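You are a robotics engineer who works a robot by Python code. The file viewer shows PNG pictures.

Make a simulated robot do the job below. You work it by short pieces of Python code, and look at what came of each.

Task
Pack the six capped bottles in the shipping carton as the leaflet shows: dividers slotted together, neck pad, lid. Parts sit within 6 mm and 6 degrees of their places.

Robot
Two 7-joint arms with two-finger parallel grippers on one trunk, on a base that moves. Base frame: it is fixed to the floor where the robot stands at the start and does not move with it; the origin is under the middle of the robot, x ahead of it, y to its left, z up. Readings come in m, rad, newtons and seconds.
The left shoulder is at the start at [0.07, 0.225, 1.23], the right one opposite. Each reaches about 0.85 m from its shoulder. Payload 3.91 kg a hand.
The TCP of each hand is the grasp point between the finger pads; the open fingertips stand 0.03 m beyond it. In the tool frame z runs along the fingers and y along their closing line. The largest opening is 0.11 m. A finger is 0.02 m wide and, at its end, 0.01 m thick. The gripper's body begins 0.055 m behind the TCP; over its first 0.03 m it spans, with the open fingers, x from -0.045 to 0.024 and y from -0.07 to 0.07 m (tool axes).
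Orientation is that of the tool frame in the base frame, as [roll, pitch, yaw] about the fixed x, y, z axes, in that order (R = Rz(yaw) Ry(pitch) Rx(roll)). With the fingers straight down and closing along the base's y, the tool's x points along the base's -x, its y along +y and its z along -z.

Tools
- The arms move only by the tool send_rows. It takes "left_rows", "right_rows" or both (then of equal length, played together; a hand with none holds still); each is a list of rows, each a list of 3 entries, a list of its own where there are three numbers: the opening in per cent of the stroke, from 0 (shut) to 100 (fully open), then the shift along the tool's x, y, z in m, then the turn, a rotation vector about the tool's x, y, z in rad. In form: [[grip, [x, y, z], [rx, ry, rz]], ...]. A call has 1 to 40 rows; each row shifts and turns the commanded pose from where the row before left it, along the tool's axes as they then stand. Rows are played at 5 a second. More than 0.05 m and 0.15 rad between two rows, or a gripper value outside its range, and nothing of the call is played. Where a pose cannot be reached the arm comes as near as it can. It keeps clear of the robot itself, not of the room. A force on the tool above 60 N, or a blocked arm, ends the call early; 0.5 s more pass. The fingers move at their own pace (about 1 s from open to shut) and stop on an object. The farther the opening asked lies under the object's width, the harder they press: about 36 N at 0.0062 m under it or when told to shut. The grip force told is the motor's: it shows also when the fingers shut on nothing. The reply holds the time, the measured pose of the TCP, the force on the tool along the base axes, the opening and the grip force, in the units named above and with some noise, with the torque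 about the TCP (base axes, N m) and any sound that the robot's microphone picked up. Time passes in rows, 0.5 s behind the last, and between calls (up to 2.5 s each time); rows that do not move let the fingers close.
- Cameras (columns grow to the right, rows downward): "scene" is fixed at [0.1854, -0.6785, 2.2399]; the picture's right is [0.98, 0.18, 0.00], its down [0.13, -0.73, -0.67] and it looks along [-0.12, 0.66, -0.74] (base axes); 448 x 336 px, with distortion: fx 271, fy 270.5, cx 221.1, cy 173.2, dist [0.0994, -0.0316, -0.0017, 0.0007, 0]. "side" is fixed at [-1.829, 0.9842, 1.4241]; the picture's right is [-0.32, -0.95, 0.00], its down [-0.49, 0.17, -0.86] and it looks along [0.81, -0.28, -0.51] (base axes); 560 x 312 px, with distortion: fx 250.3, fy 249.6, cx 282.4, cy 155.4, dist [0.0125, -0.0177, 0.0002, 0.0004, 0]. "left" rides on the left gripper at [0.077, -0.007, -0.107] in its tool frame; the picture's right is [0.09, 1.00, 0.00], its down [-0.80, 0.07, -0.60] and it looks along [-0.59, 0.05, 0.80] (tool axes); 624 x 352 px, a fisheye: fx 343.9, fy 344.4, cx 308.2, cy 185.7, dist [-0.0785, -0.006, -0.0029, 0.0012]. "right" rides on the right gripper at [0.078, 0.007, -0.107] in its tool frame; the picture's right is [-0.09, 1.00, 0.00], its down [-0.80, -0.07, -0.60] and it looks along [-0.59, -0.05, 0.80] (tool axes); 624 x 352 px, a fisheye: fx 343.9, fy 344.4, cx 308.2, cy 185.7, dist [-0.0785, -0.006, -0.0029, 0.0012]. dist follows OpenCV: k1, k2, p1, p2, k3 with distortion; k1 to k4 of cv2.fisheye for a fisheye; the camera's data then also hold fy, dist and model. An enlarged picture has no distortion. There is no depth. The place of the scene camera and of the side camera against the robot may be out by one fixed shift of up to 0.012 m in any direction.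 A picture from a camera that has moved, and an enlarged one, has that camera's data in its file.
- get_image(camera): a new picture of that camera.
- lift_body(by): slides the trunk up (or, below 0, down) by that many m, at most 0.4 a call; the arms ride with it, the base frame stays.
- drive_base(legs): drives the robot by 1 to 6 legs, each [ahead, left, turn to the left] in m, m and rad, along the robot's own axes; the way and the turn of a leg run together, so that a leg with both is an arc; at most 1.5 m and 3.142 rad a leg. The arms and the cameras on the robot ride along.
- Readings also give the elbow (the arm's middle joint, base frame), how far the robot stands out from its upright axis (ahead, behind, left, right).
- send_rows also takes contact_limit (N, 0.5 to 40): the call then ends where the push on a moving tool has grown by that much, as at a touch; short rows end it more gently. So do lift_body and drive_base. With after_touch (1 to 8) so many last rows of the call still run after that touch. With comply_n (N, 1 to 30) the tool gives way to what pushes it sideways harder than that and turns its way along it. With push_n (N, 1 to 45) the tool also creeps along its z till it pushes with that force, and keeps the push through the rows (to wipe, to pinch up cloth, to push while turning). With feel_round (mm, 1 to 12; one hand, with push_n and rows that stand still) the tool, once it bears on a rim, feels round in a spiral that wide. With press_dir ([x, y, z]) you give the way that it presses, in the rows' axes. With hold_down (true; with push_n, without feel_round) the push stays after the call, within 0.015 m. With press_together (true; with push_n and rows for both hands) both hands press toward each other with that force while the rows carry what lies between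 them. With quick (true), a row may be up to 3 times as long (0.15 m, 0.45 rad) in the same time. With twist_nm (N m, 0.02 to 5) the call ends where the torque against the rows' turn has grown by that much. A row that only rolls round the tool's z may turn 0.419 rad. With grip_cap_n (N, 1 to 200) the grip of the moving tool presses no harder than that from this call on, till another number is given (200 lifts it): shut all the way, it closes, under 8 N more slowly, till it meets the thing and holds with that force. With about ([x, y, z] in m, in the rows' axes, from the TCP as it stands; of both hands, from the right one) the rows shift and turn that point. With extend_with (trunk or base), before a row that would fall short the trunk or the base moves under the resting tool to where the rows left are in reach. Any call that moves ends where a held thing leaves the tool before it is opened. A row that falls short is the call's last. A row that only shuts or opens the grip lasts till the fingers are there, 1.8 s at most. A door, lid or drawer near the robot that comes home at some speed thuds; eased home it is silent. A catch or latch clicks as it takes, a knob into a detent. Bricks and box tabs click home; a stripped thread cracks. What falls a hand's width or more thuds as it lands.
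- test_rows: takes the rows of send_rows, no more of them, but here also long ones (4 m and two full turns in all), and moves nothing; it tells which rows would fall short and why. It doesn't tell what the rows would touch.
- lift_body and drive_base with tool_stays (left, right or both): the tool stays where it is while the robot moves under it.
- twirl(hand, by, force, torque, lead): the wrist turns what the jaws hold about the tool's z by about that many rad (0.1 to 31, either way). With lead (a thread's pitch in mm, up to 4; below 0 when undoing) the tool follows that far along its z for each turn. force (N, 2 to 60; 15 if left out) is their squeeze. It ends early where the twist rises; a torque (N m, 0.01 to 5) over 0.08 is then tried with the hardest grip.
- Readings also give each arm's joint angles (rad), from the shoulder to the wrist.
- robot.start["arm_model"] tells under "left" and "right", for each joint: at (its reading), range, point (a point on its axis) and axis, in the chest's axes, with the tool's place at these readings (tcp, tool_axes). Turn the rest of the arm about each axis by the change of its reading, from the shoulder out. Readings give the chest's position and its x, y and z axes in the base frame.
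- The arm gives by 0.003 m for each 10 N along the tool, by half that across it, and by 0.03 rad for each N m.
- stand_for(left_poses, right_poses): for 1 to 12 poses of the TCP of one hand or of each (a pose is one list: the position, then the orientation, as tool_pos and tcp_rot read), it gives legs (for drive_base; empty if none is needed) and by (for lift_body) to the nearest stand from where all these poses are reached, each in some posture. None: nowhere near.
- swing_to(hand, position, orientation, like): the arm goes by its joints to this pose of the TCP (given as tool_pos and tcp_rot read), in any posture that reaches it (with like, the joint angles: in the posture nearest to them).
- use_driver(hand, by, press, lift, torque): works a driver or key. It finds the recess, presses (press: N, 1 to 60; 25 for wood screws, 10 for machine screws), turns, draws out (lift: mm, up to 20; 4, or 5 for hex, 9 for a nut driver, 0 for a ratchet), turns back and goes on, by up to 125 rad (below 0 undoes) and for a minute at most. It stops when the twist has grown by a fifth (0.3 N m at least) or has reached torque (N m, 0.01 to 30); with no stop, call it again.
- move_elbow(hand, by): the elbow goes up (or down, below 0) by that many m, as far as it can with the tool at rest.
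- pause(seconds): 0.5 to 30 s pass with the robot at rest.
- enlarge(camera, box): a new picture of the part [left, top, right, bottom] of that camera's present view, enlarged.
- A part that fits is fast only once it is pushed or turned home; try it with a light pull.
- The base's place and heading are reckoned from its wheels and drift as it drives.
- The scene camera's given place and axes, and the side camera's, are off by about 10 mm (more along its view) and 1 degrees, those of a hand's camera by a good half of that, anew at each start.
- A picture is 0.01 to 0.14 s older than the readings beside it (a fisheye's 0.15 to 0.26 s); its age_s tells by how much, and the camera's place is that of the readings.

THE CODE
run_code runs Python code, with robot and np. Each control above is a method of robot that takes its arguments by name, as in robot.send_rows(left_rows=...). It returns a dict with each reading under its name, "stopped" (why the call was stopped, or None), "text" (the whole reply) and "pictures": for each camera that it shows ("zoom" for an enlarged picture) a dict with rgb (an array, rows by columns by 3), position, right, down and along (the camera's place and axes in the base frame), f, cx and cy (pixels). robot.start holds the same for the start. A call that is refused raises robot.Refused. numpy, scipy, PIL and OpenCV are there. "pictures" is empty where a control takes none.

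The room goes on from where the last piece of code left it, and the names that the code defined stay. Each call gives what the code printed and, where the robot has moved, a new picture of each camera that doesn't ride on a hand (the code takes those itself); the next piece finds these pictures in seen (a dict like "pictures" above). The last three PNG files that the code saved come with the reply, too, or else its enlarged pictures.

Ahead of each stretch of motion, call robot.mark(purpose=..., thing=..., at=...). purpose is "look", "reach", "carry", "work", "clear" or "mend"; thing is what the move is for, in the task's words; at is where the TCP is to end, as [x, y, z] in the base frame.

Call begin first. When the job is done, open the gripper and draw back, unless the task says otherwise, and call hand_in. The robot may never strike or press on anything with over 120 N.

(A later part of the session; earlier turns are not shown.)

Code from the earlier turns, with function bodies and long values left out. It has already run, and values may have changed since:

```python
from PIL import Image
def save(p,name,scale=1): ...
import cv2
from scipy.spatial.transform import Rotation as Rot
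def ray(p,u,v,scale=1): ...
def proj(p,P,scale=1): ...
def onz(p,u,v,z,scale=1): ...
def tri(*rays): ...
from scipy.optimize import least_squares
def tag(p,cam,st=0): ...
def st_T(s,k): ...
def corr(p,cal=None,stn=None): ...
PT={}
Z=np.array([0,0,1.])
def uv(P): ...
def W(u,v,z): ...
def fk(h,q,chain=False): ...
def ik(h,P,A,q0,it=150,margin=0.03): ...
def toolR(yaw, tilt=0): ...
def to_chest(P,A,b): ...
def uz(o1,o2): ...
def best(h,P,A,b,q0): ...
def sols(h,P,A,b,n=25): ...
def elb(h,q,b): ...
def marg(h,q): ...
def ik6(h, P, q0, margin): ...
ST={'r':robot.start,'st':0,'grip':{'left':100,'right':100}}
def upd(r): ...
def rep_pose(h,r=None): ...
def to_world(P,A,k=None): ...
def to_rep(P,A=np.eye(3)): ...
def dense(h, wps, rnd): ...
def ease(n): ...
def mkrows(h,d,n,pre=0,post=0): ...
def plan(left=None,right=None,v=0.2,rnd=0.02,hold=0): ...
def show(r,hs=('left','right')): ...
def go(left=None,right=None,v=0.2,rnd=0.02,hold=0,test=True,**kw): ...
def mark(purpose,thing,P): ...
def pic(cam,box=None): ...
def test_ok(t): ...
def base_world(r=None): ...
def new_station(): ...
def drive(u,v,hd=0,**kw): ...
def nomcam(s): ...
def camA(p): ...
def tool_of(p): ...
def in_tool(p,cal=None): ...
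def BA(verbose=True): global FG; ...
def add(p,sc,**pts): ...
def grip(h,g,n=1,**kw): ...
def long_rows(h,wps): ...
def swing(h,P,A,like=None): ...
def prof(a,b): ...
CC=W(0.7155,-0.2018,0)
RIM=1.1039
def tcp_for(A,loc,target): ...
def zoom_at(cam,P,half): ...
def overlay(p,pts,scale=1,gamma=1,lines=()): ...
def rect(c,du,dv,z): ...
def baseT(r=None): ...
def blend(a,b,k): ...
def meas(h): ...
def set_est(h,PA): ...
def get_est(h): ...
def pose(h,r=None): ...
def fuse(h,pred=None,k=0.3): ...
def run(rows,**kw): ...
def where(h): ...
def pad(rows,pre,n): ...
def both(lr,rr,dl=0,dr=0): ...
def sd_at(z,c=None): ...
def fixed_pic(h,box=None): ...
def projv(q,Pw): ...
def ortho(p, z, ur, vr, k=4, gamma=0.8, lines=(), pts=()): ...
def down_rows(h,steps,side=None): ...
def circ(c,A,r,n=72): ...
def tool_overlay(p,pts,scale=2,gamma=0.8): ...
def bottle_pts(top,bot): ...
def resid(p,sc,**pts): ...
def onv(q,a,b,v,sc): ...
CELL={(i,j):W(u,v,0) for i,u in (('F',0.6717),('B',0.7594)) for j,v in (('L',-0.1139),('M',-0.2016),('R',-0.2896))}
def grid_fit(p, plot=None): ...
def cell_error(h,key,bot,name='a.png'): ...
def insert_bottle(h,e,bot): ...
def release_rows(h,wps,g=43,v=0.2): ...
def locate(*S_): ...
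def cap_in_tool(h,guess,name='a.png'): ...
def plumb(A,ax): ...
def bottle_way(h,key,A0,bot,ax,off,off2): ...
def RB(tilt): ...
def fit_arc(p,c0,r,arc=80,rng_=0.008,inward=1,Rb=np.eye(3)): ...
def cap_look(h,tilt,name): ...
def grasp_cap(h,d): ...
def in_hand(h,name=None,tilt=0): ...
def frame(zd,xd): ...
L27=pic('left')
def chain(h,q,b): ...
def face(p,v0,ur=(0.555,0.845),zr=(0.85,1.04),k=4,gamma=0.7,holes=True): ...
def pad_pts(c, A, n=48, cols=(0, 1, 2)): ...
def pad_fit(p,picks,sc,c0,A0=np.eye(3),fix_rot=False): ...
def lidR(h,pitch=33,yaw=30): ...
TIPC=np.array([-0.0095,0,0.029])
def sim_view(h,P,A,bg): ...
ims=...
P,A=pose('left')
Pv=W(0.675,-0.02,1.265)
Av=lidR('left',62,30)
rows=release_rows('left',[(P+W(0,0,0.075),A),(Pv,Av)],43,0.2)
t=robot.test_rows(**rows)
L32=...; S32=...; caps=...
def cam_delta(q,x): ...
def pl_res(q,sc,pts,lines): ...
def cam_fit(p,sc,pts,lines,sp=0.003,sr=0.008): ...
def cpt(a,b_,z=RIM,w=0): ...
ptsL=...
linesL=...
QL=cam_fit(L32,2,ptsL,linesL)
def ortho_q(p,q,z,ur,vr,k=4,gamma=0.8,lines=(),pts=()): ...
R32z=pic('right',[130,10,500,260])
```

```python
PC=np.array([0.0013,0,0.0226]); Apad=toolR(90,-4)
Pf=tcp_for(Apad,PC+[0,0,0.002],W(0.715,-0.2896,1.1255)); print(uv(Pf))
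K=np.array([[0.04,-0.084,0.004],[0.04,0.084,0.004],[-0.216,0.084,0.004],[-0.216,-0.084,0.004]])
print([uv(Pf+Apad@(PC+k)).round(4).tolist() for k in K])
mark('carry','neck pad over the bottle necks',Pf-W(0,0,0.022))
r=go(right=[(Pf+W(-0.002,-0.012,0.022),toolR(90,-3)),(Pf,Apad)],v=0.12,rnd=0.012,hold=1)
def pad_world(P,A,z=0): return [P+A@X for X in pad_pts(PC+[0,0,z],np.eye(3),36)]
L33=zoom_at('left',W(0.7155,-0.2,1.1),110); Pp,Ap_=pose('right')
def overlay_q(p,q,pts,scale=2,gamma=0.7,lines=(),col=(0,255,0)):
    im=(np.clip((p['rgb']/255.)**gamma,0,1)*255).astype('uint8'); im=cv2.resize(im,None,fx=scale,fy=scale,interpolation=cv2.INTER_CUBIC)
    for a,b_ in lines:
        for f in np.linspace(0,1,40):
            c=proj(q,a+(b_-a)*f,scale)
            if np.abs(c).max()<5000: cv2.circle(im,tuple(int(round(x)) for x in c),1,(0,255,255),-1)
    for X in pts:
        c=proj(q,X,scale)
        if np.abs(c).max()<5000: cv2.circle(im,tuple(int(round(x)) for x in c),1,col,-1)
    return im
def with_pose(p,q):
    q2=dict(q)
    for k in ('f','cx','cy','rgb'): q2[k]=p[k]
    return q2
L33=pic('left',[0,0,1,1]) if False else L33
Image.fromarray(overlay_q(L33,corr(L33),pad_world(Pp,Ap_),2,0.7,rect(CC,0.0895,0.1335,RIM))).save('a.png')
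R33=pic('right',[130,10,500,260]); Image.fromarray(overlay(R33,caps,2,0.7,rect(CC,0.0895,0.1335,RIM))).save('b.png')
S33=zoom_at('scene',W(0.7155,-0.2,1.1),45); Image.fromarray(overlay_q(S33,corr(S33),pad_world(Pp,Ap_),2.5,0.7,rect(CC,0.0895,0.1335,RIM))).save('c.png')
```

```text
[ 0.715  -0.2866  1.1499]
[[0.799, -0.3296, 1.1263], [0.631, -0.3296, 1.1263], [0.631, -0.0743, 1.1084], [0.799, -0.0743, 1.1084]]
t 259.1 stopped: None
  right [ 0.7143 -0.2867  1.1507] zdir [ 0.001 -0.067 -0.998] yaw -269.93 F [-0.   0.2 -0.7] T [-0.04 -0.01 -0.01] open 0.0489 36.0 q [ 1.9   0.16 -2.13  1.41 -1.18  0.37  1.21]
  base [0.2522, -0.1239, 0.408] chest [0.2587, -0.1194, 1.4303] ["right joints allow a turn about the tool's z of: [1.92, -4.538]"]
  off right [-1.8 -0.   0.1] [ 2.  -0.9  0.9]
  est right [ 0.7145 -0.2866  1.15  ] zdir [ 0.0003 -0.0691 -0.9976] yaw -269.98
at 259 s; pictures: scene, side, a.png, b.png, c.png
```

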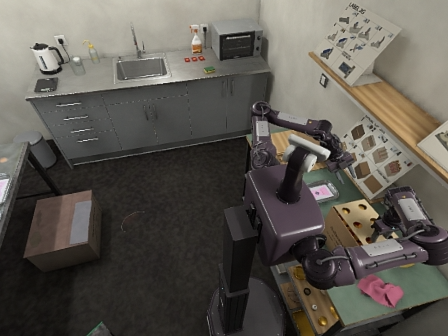

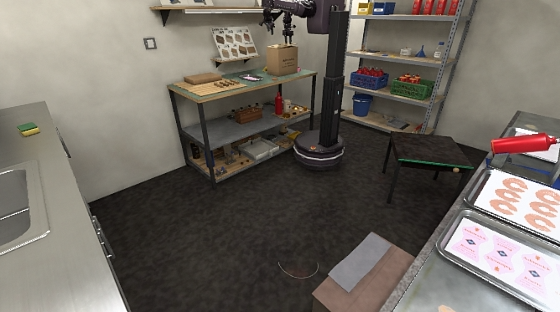

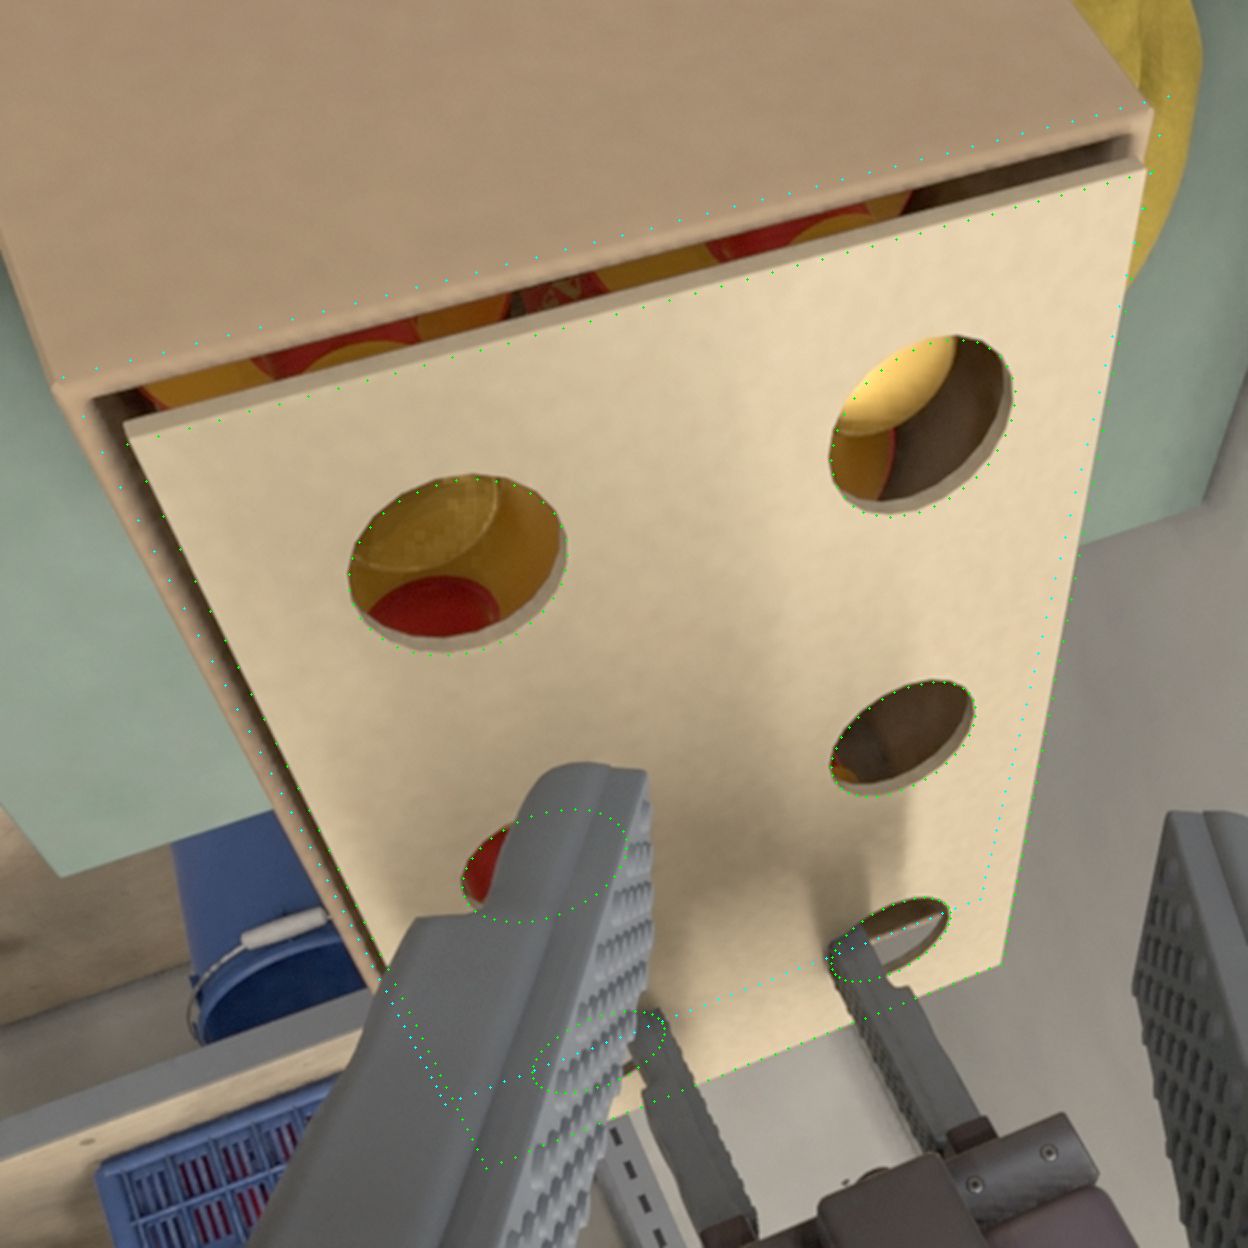

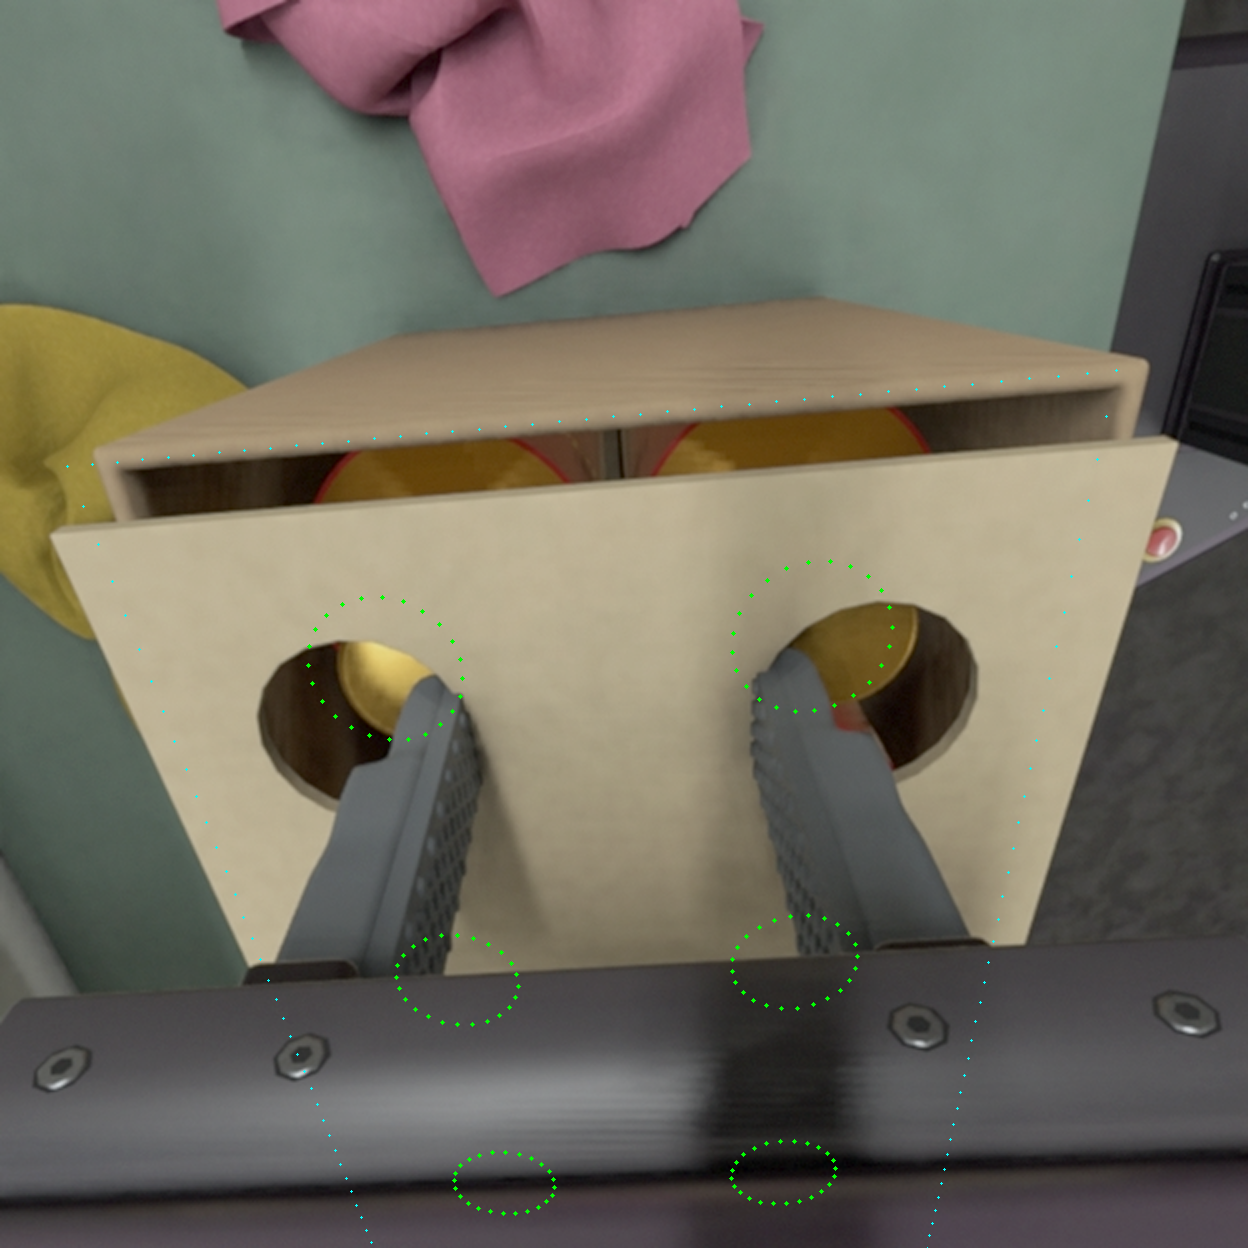

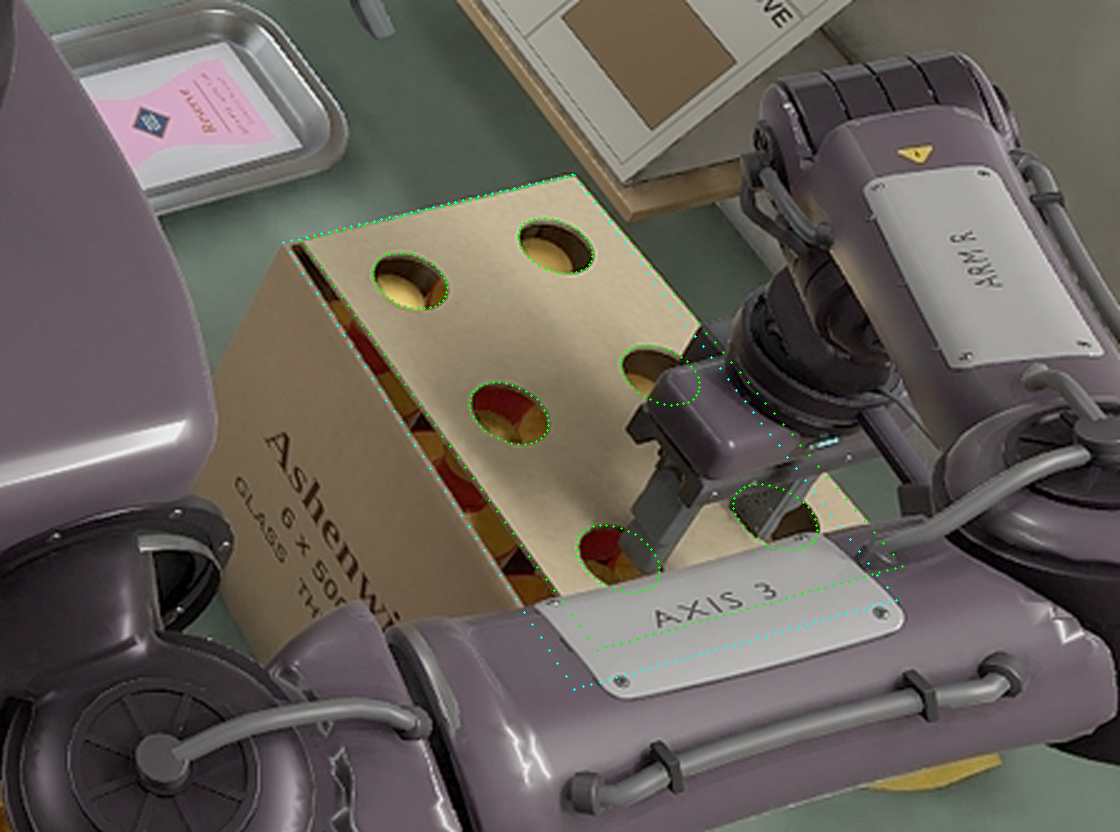

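```python
QL3=cam_fit(L33,2,[(cpt(-1,1),(53,383)),(cpt(1,1),(1153,110)),(cpt(-1,1,w=0.004),(91,399)),(cpt(1,1,w=0.004),(1133,134)),(PT['table_FR'],(63,877))],[((cpt(-1,1),cpt(-1,-1)),(372,985)),((cpt(-1,1),cpt(-1,1,0.85)),(0,235)),((cpt(1,1),cpt(1,1,0.85)),(1073,0))])
QR3=cam_fit(R33,2,[(cpt(1,-1),(94,451)),(cpt(-1,-1),(1148,359)),(cpt(1,-1,w=0.004),(128,470)),(cpt(-1,-1,w=0.004),(1118,386)),(cpt(1,-1,0.8478),(397,335)),(cpt(-1,-1,0.8478),(826,298))],[],0.005)
def tool_from_cam(p,q):
    t=in_tool(p); Ct=np.array([t['right'],t['down'],t['along']]).T; Cw=np.array([q['right'],q['down'],q['along']]).T
    A=Cw@Ct.T; return q['position']-A@t['position'],A
def pad_report(c,A):
    print('  near holes',uv(c),'far holes',uv(c+A@[-0.176,0,0]),'y axis',uv(A[:,1]))
Pt,At=tool_from_cam(R33,QR3); print('by right camera: tcp',uv(Pt)); pad_report(Pt+At@PC,At)
def pad_fit_q(q,picks,sc,c0,A0,sr=0.01):
    def res(x):
        c=c0+x[:3]; A=Rot.from_rotvec(x[3:]).as_matrix()@A0; out=[]
        for kind,arg,px in picks:
            o,d=ray(q,*px,sc); n=A[:,2]; X=A.T@(o+d*((c-o)@n)/(d@n)-c); w=0.2/np.linalg.norm(A@X+c-o)
            if kind=='hole': out.append(w*(np.hypot(X[0]+0.088*arg[0],X[1]-0.044*arg[1])-0.019))
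            if kind=='x': out.append(w*(X[0]-arg))
            if kind=='y': out.append(w*(X[1]-arg))
        return np.r_[np.array(out)*1000/0.3,x[3:]/sr]
    s=least_squares(res,np.zeros(6),x_scale=0.001); print('res',(s.fun*0.3).round(1)); return c0+s.x[:3],Rot.from_rotvec(s.x[3:]).as_matrix()@A0
print('y axis is',uv(At[:,1]))
F_,B_=1,-1
pkL=[('hole',(2,F_),a) for a in ((348,578),(472,474),(567,550),(445,652))]+[('hole',(2,B_),a) for a in ((829,460),(955,335),(1013,395),(885,514))]+[('hole',(1,B_),a) for a in ((830,770),(937,680),(974,715),(870,796))]+[('hole',(0,B_),a) for a in ((925,897),(949,912))]
pkL+=[('x',-0.216,(128,438)),('y',0.0838*F_,(128,438)),('x',-0.216,(1146,170)),('y',0.0838*B_,(1146,170)),('x',0.04,(1002,964)),('y',0.0838*B_,(1002,964))]
cL,AL_=pad_fit_q(QL3,pkL,2,Pt+At@PC,At); print('by left camera'); pad_report(cL,AL_)
Image.fromarray(overlay_q(L33,QL3,pad_pts(cL,AL_,36),2,0.7,rect(CC,0.0895,0.1335,RIM))).save('a.png')
Image.fromarray(overlay_q(R33,QR3,caps,2,0.7,rect(CC,0.0895,0.1335,RIM))).save('b.png')
```

```text
cam shift [2.3904 0.8662 1.5168] [3.1002 4.5683 2.0886] res [-0.2 -0.1  0.   0.2  0.4  0.1  0.2  0.1  0.  -0.3 -0.5 -0.1 -0.  -0.   0.  -0.1 -0.   0.1]
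cam shift [4.991  2.1066 1.0962] [-2.7448 -3.2181  6.0558] res [-0.1 -0.4 -0.2 -0.1 -0.   0.1  0.3  0.2  0.2 -0.1  0.3  0.1 -0.4  0.2 -0.1  0.5 -0.2 -0.1]
by right camera: tcp [ 0.7172 -0.2848  1.1503]
  near holes [ 0.7173 -0.2877  1.1278] far holes [ 0.7162 -0.1122  1.1153] y axis [-1.     -0.0066 -0.0044]
y axis is [-1.     -0.0066 -0.0044]
res [-0.2 -0.1 -0.  -0.  -0.2  0.1 -0.  -0.2 -0.  -0.1 -0.1 -0.  -0.1 -0.2 -0.   0.1  0.1  0.  -0.  -0.1 -0.1  0.2 -0.1]
by left camera
  near holes [ 0.7171 -0.2886  1.127 ] far holes [ 0.7166 -0.1131  1.1143] y axis [-1.     -0.0024  0.0017]
at 259 s; pictures: a.png, b.png
```

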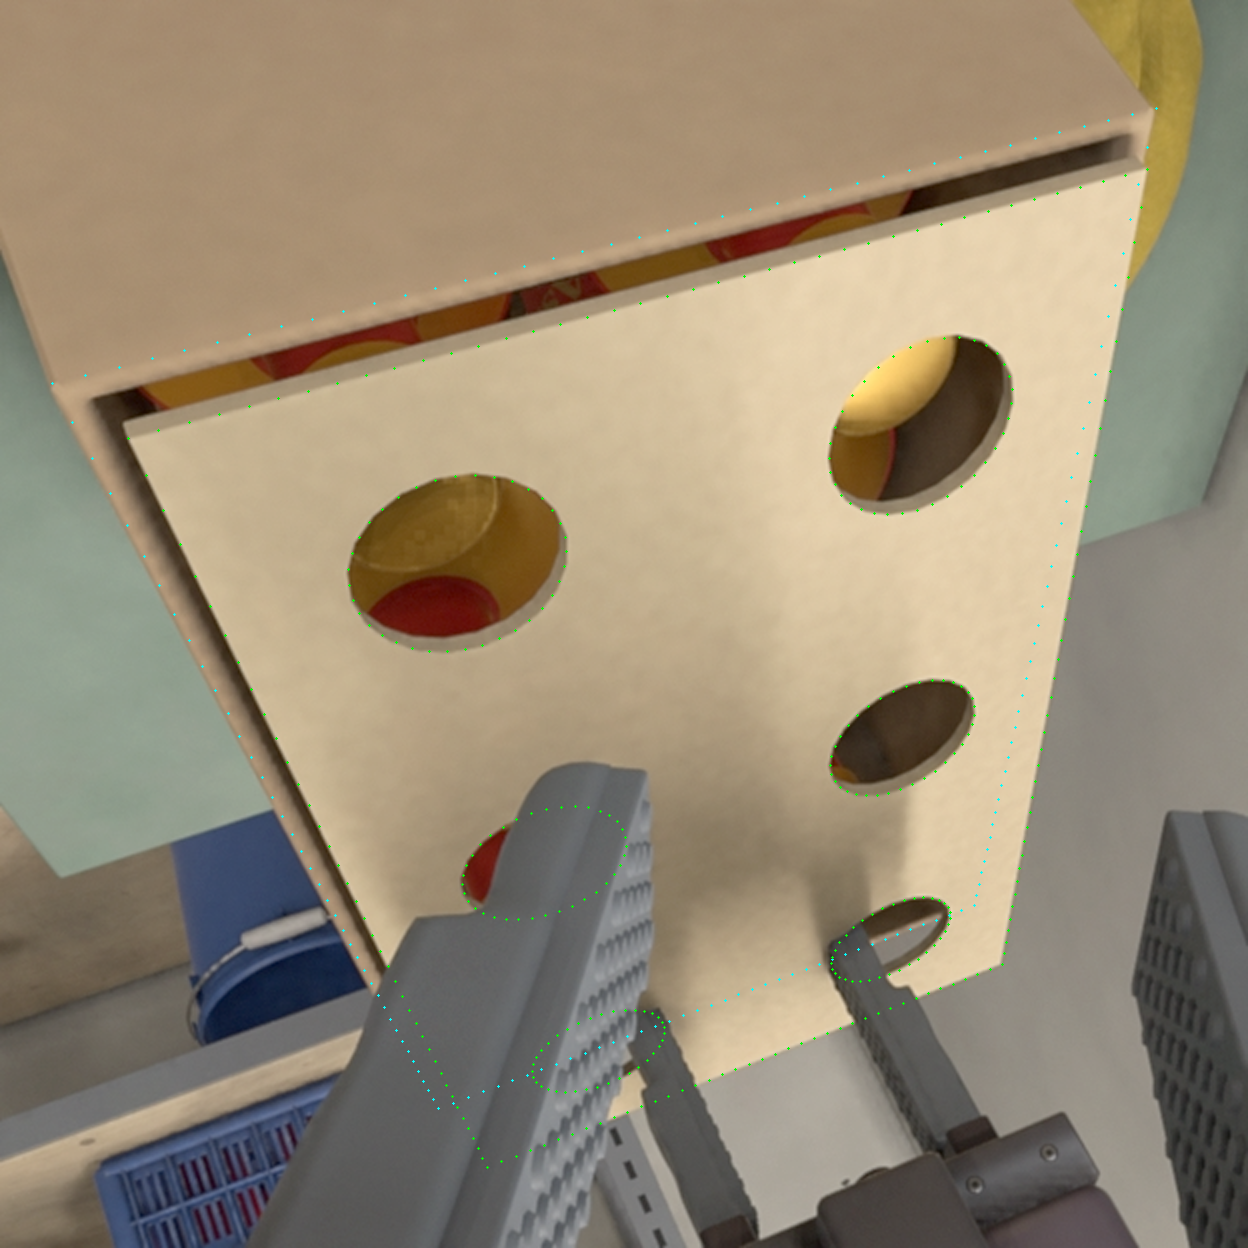

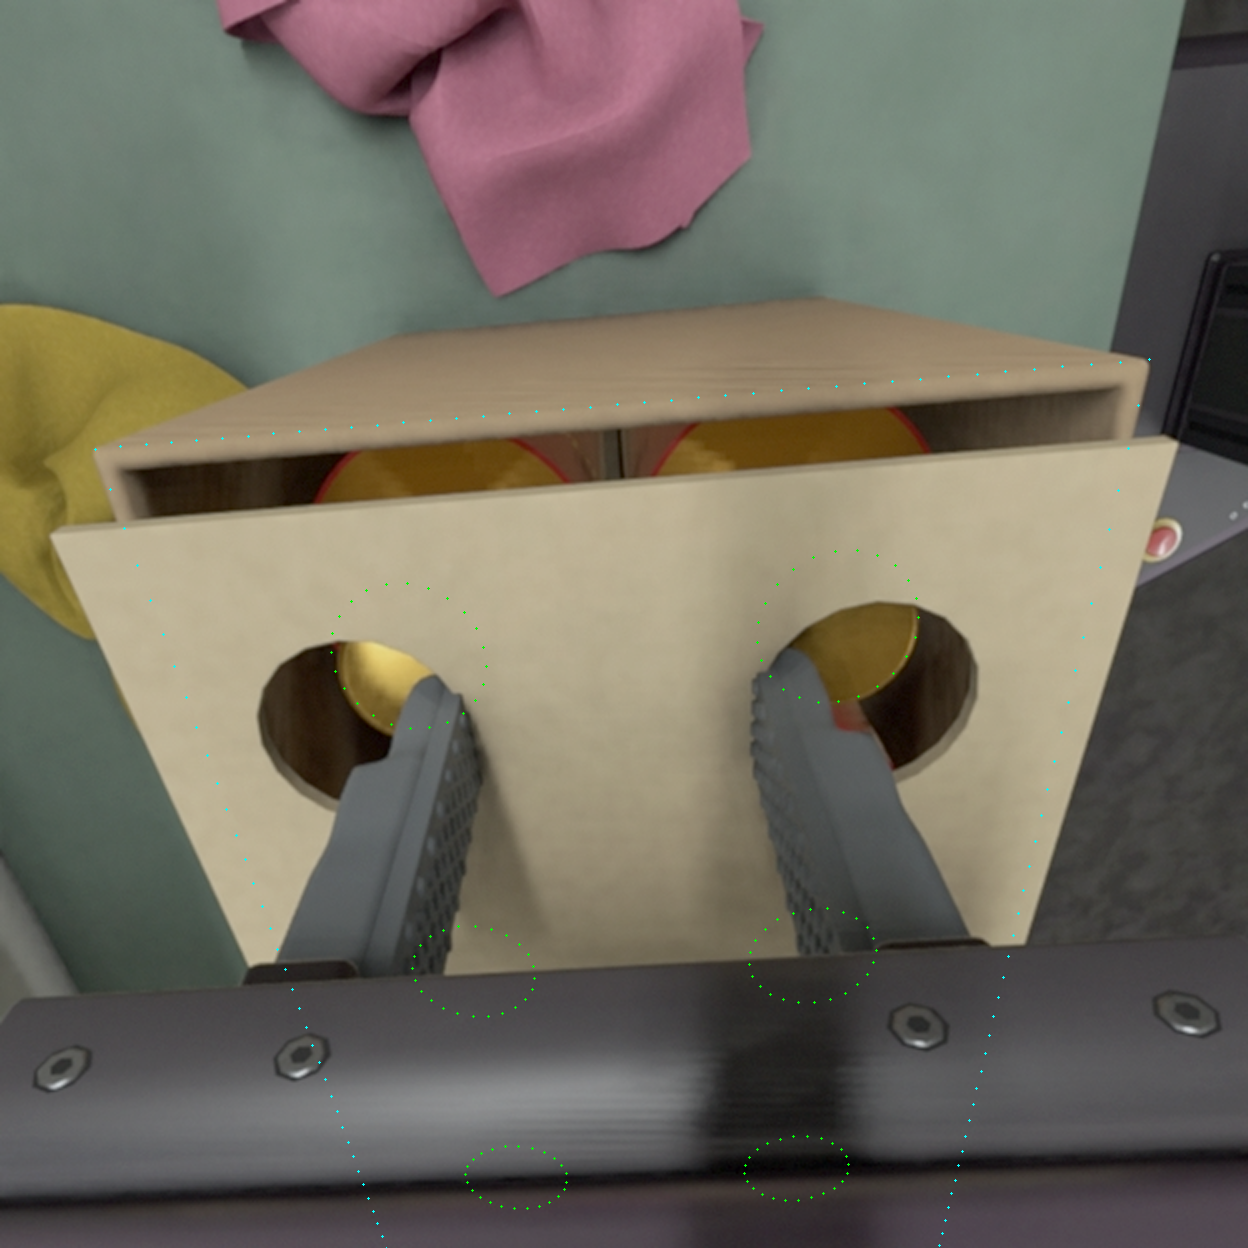

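```python
rows=down_rows('right',[0.0007,0.001,0.0015,0.003,0.004,0.004,0.004,0.0025,0.0015],W(-0.0018,-0.0013,0))
P,A=pose('right')
for i in range(3): rows['right_rows'][i][2]=(A.T@(Z*-0.001)).tolist()
r=run(rows,contact_limit=3)
L34=zoom_at('left',W(0.7155,-0.2,1.1),110); R34=pic('right',[130,10,500,260])
save(L34,'a.png',2); Image.fromarray(tool_overlay(R34,pad_pts(PC,np.eye(3)),2)).save('b.png')
```

```text
t 261.6 stopped: stopped in row 9 (right hand): the force on the tool changed by as much as was asked; the commanded pose now lies on the row's line, as far along as the tool got
  right [ 0.7137 -0.2885  1.13  ] zdir [ 0.001 -0.071 -0.997] yaw -269.87 F [-0.   0.9  0.9] T [-0.02 -0.01  0.  ] open 0.0489 35.7 q [ 1.86  0.16 -2.14  1.4  -1.16  0.34  1.22]
  base [0.2522, -0.124, 0.408] chest [0.2589, -0.1194, 1.4303] ["right joints allow a turn about the tool's z of: [1.92, -4.538]", "stopped in row 9 (right hand): the force on the tool changed by as much as was asked; the commanded pose now lies on the row's line, as far along as the tool got"]
  off right [ 0. -1.  2.] [-1.8 -0.8  5.2]
  est right [ 0.7127 -0.2889  1.1297] zdir [ 0.0013 -0.0709 -0.9975] yaw -269.86
at 262 s; pictures: scene, side, a.png, b.png
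```

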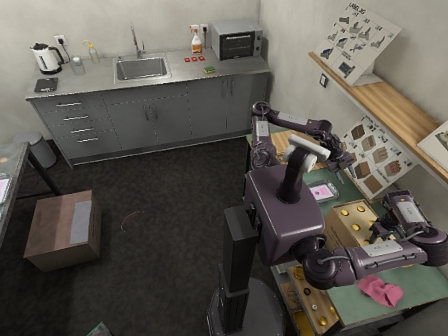

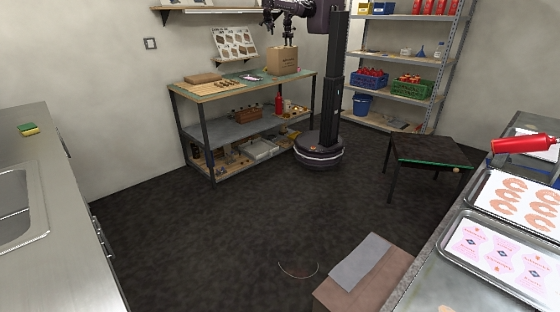

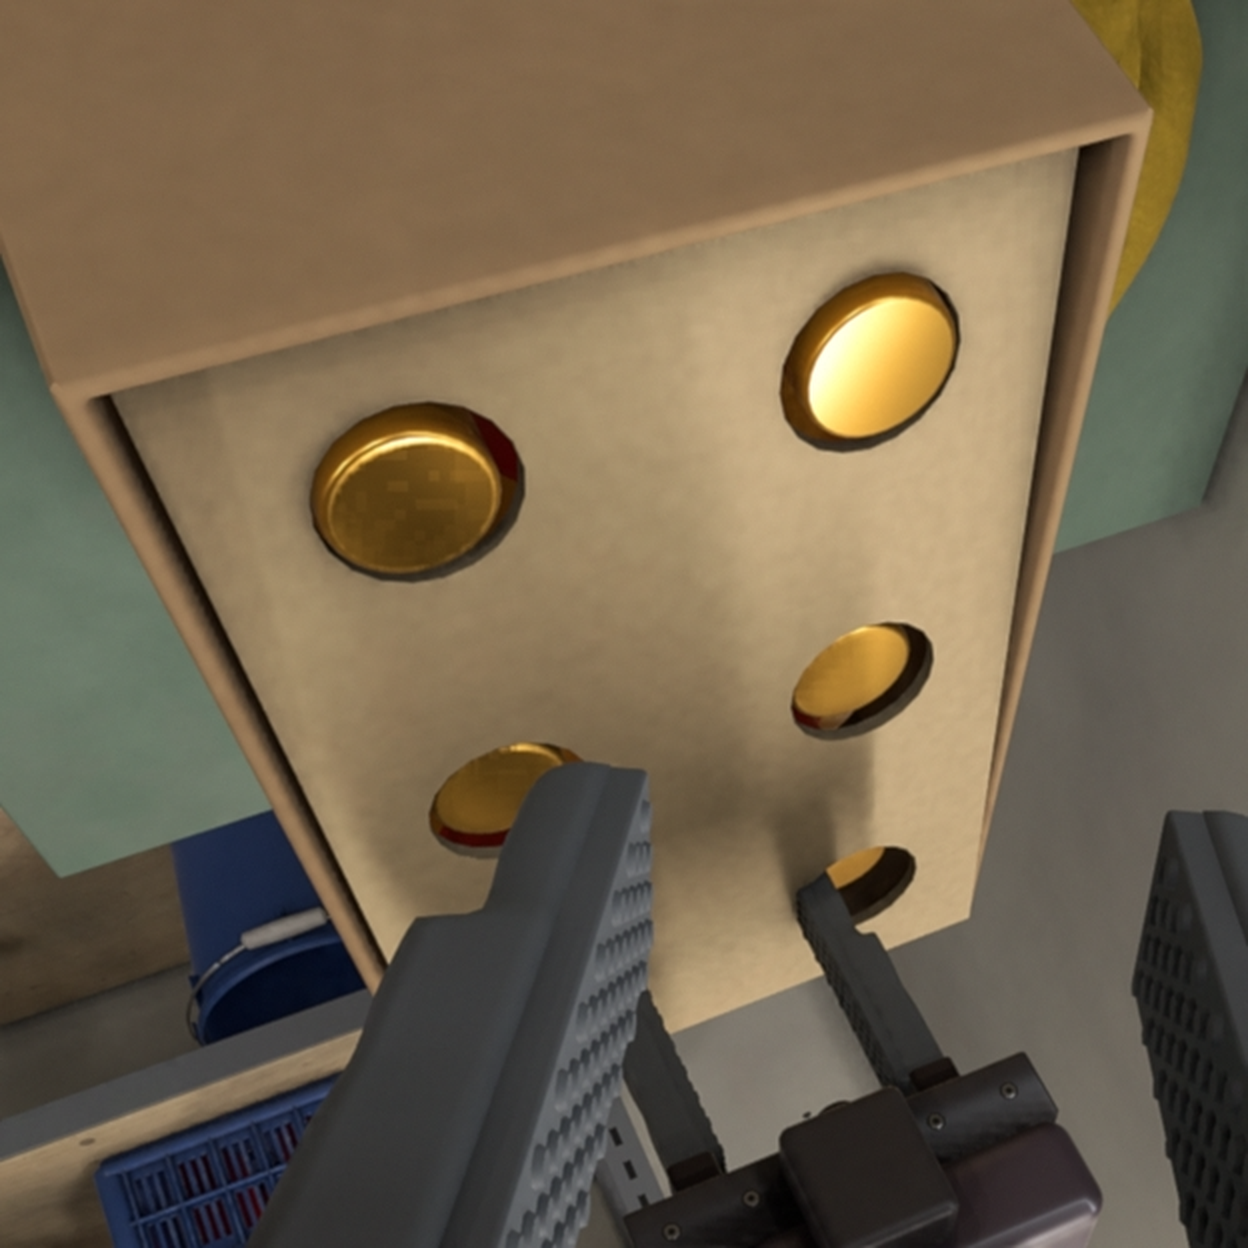

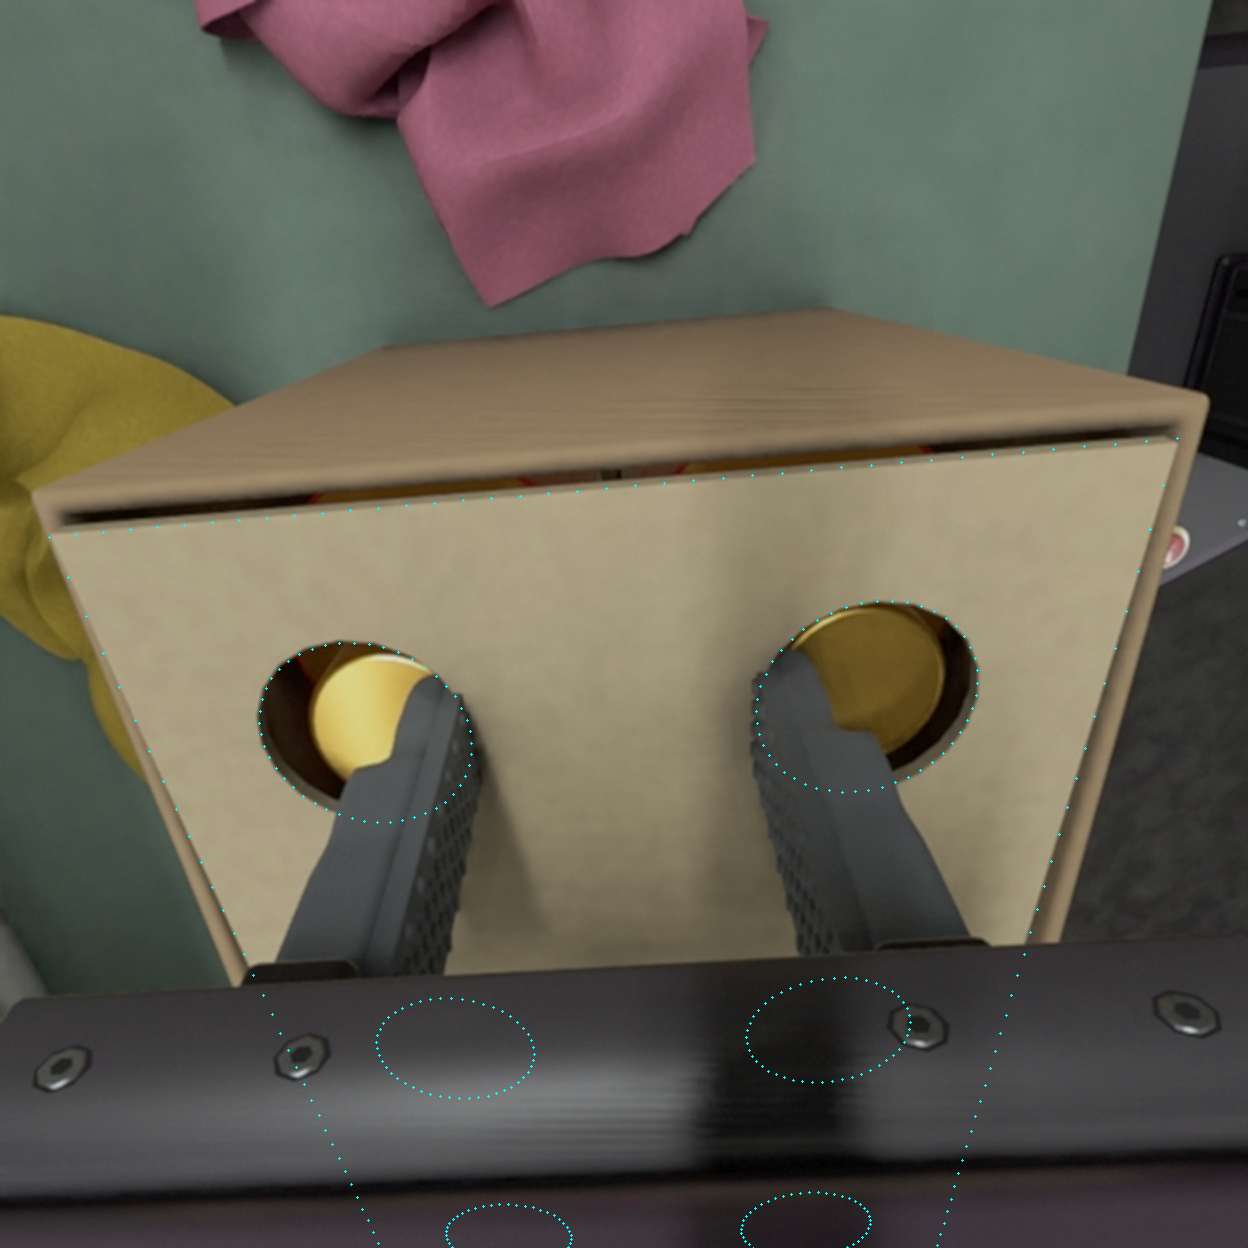

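```python
QR4=cam_fit(R34,2,[(cpt(1,-1),(32,493)),(cpt(-1,-1),(1210,394)),(cpt(1,-1,w=0.004),(60,515)),(cpt(-1,-1,w=0.004),(1179,425)),(cpt(1,-1,0.8478),(385,347)),(cpt(-1,-1,0.8478),(830,307))],[((cpt(1,-1),cpt(1,1)),(230,980)),((cpt(-1,-1),cpt(-1,1)),(1062,940))],0.005)
Pt,At=tool_from_cam(R34,QR4); print('tcp',uv(Pt)); pad_report(Pt+At@PC,At)
print('under corners',[uv(Pt+At@(PC+k)).round(4).tolist() for k in K]); print('inner walls',uv(cpt(1,1,w=0.004)),uv(cpt(-1,-1,w=0.004)))
print('tips',[uv(Pt+At@np.array([x,y,0.03])).round(4).tolist() for x in (-0.01,0.01) for y in (-0.03,0.03)])
QL4=cam_fit(L34,2,[(cpt(-1,1),(52,383)),(cpt(1,1),(1152,110)),(cpt(-1,1,w=0.004),(90,399)),(cpt(1,1,w=0.004),(1132,134)),(PT['table_FR'],(63,877))],[((cpt(-1,1),cpt(-1,-1)),(372,990)),((cpt(-1,1),cpt(-1,1,0.85)),(0,235)),((cpt(1,1),cpt(1,1,0.85)),(1073,0)),((cpt(1,1),cpt(1,-1)),(1052,560))])
pkL=[('hole',(2,F_),a) for a in ((311,505),(432,403),(524,478),(405,581))]+[('hole',(2,B_),a) for a in ((781,395),(903,272),(959,332),(838,451))]+[('hole',(1,B_),a) for a in ((791,712),(895,622),(933,657),(830,739))]+[('hole',(0,B_),a) for a in ((892,846),(916,864))]+[('hole',(1,F_),a) for a in ((430,820),(530,742),(480,857))]
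pkL+=[('y',0.0838*F_,(112,400)),('y',0.0838*B_,(1079,150)),('x',0.04,(969,918)),('y',0.0838*B_,(969,918))]
cL,AL_=pad_fit_q(QL4,pkL,2,Pt+At@PC,At); pad_report(cL,AL_)
Rc1=pic('right',[115,65,185,135]); Rc2=pic('right',[450,35,520,105])
Image.fromarray(np.hstack([Rc1['rgb'],Rc2['rgb']]).astype('uint8')).save('a.png')
```

```text
cam shift [ 5.0776  1.8538 -0.1223] [-0.0452  0.8659  3.7933] res [ 0.4 -0.1  0.2 -0.2 -0.2  0.1 -0.4  0.  -0.2  0.2  0.2 -0.2  0.3  0.3  0.1 -0.4 -0.2  0.1 -0.1  0.2]
tcp [ 0.7165 -0.2874  1.1294]
  near holes [ 0.7165 -0.2903  1.1069] far holes [ 0.7154 -0.1147  1.0944] y axis [-1.     -0.0064 -0.0008]
under corners [[0.8008, -0.3299, 1.1058], [0.6328, -0.331, 1.1057], [0.6311, -0.0756, 1.0875], [0.7991, -0.0746, 1.0876]]
inner walls [ 0.801  -0.0723  1.1039] [ 0.63   -0.3313  1.1039]
tips [[0.7464, -0.2793, 1.0987], [0.6864, -0.2797, 1.0987], [0.7466, -0.2993, 1.1002], [0.6866, -0.2997, 1.1001]]
cam shift [2.4033 0.739  1.8019] [3.505  5.3261 2.5214] res [-0.2 -0.  -0.   0.3  0.4  0.1  0.1  0.1 -0.  -0.3 -0.5 -0.  -0.1 -0.   0.  -0.4 -0.2  0.  -0. ]
res [-0.2 -0.2 -0.1 -0.1 -0.2  0.1 -0.2 -0.3  0.  -0.  -0.2 -0.2 -0.2 -0.1 -0.2 -0.1 -0.1  0.2 -0.1  0.1  0.  -0.   0.1 -0.1]
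  near holes [ 0.7163 -0.291   1.1069] far holes [ 0.7158 -0.1154  1.0945] y axis [-1.     -0.0025  0.0038]
at 262 s; pictures: a.png
```

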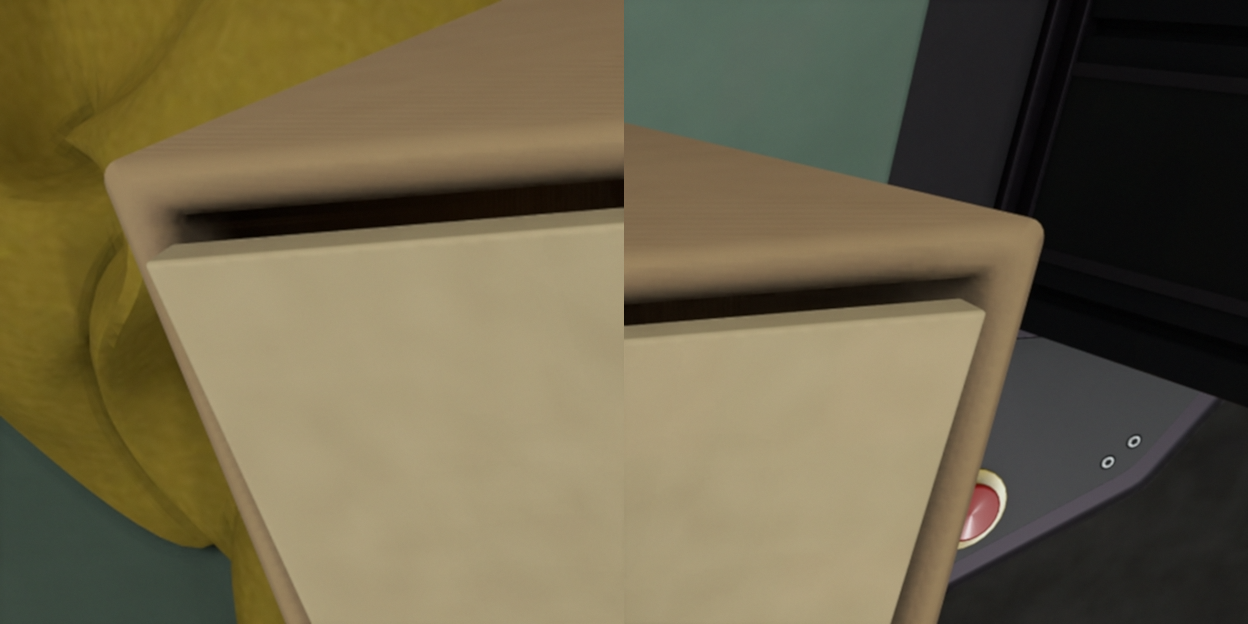

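```python
P,A=pose('right'); dd=A.T@W(-0.0012,0.0016,0.0004)
rows={'right_rows':[[0,(dd/2).tolist(),[0,0,0]]]*2+[[0,[0,0,0],[0,0,0]]]+[[57,[0,0,0],[0,0,0]]]*2}
r=run(rows)
L35=zoom_at('left',W(0.7155,-0.2,1.1),110); R35=pic('right',[130,10,500,260])
save(L35,'a.png',2); save(R35,'b.png',2)
```

```text
t 263.0 stopped: None
  right [ 0.7121 -0.2852  1.1319] zdir [ 0.001 -0.071 -0.997] yaw -269.87 F [ 0.2  0.8 -0.1] T [-0.01 -0.02  0.01] open 0.0629 0.0 q [ 1.86  0.16 -2.14  1.4  -1.16  0.34  1.22]
  base [0.2522, -0.124, 0.408] chest [0.2587, -0.1195, 1.4303] ['left_mean force: [0.16, 0.34, -0.16]', 'right_mean force: [0.1, -0.15, 0.24]', "right joints allow a turn about the tool's z of: [1.92, -4.538]"]
  off right [0.4 1.7 1.2] [ 0.9  0.  -0.7]
  est right [ 0.7116 -0.2868  1.1305] zdir [ 0.0013 -0.0707 -0.9975] yaw -269.87
at 263 s; pictures: scene, side, a.png, b.png
```

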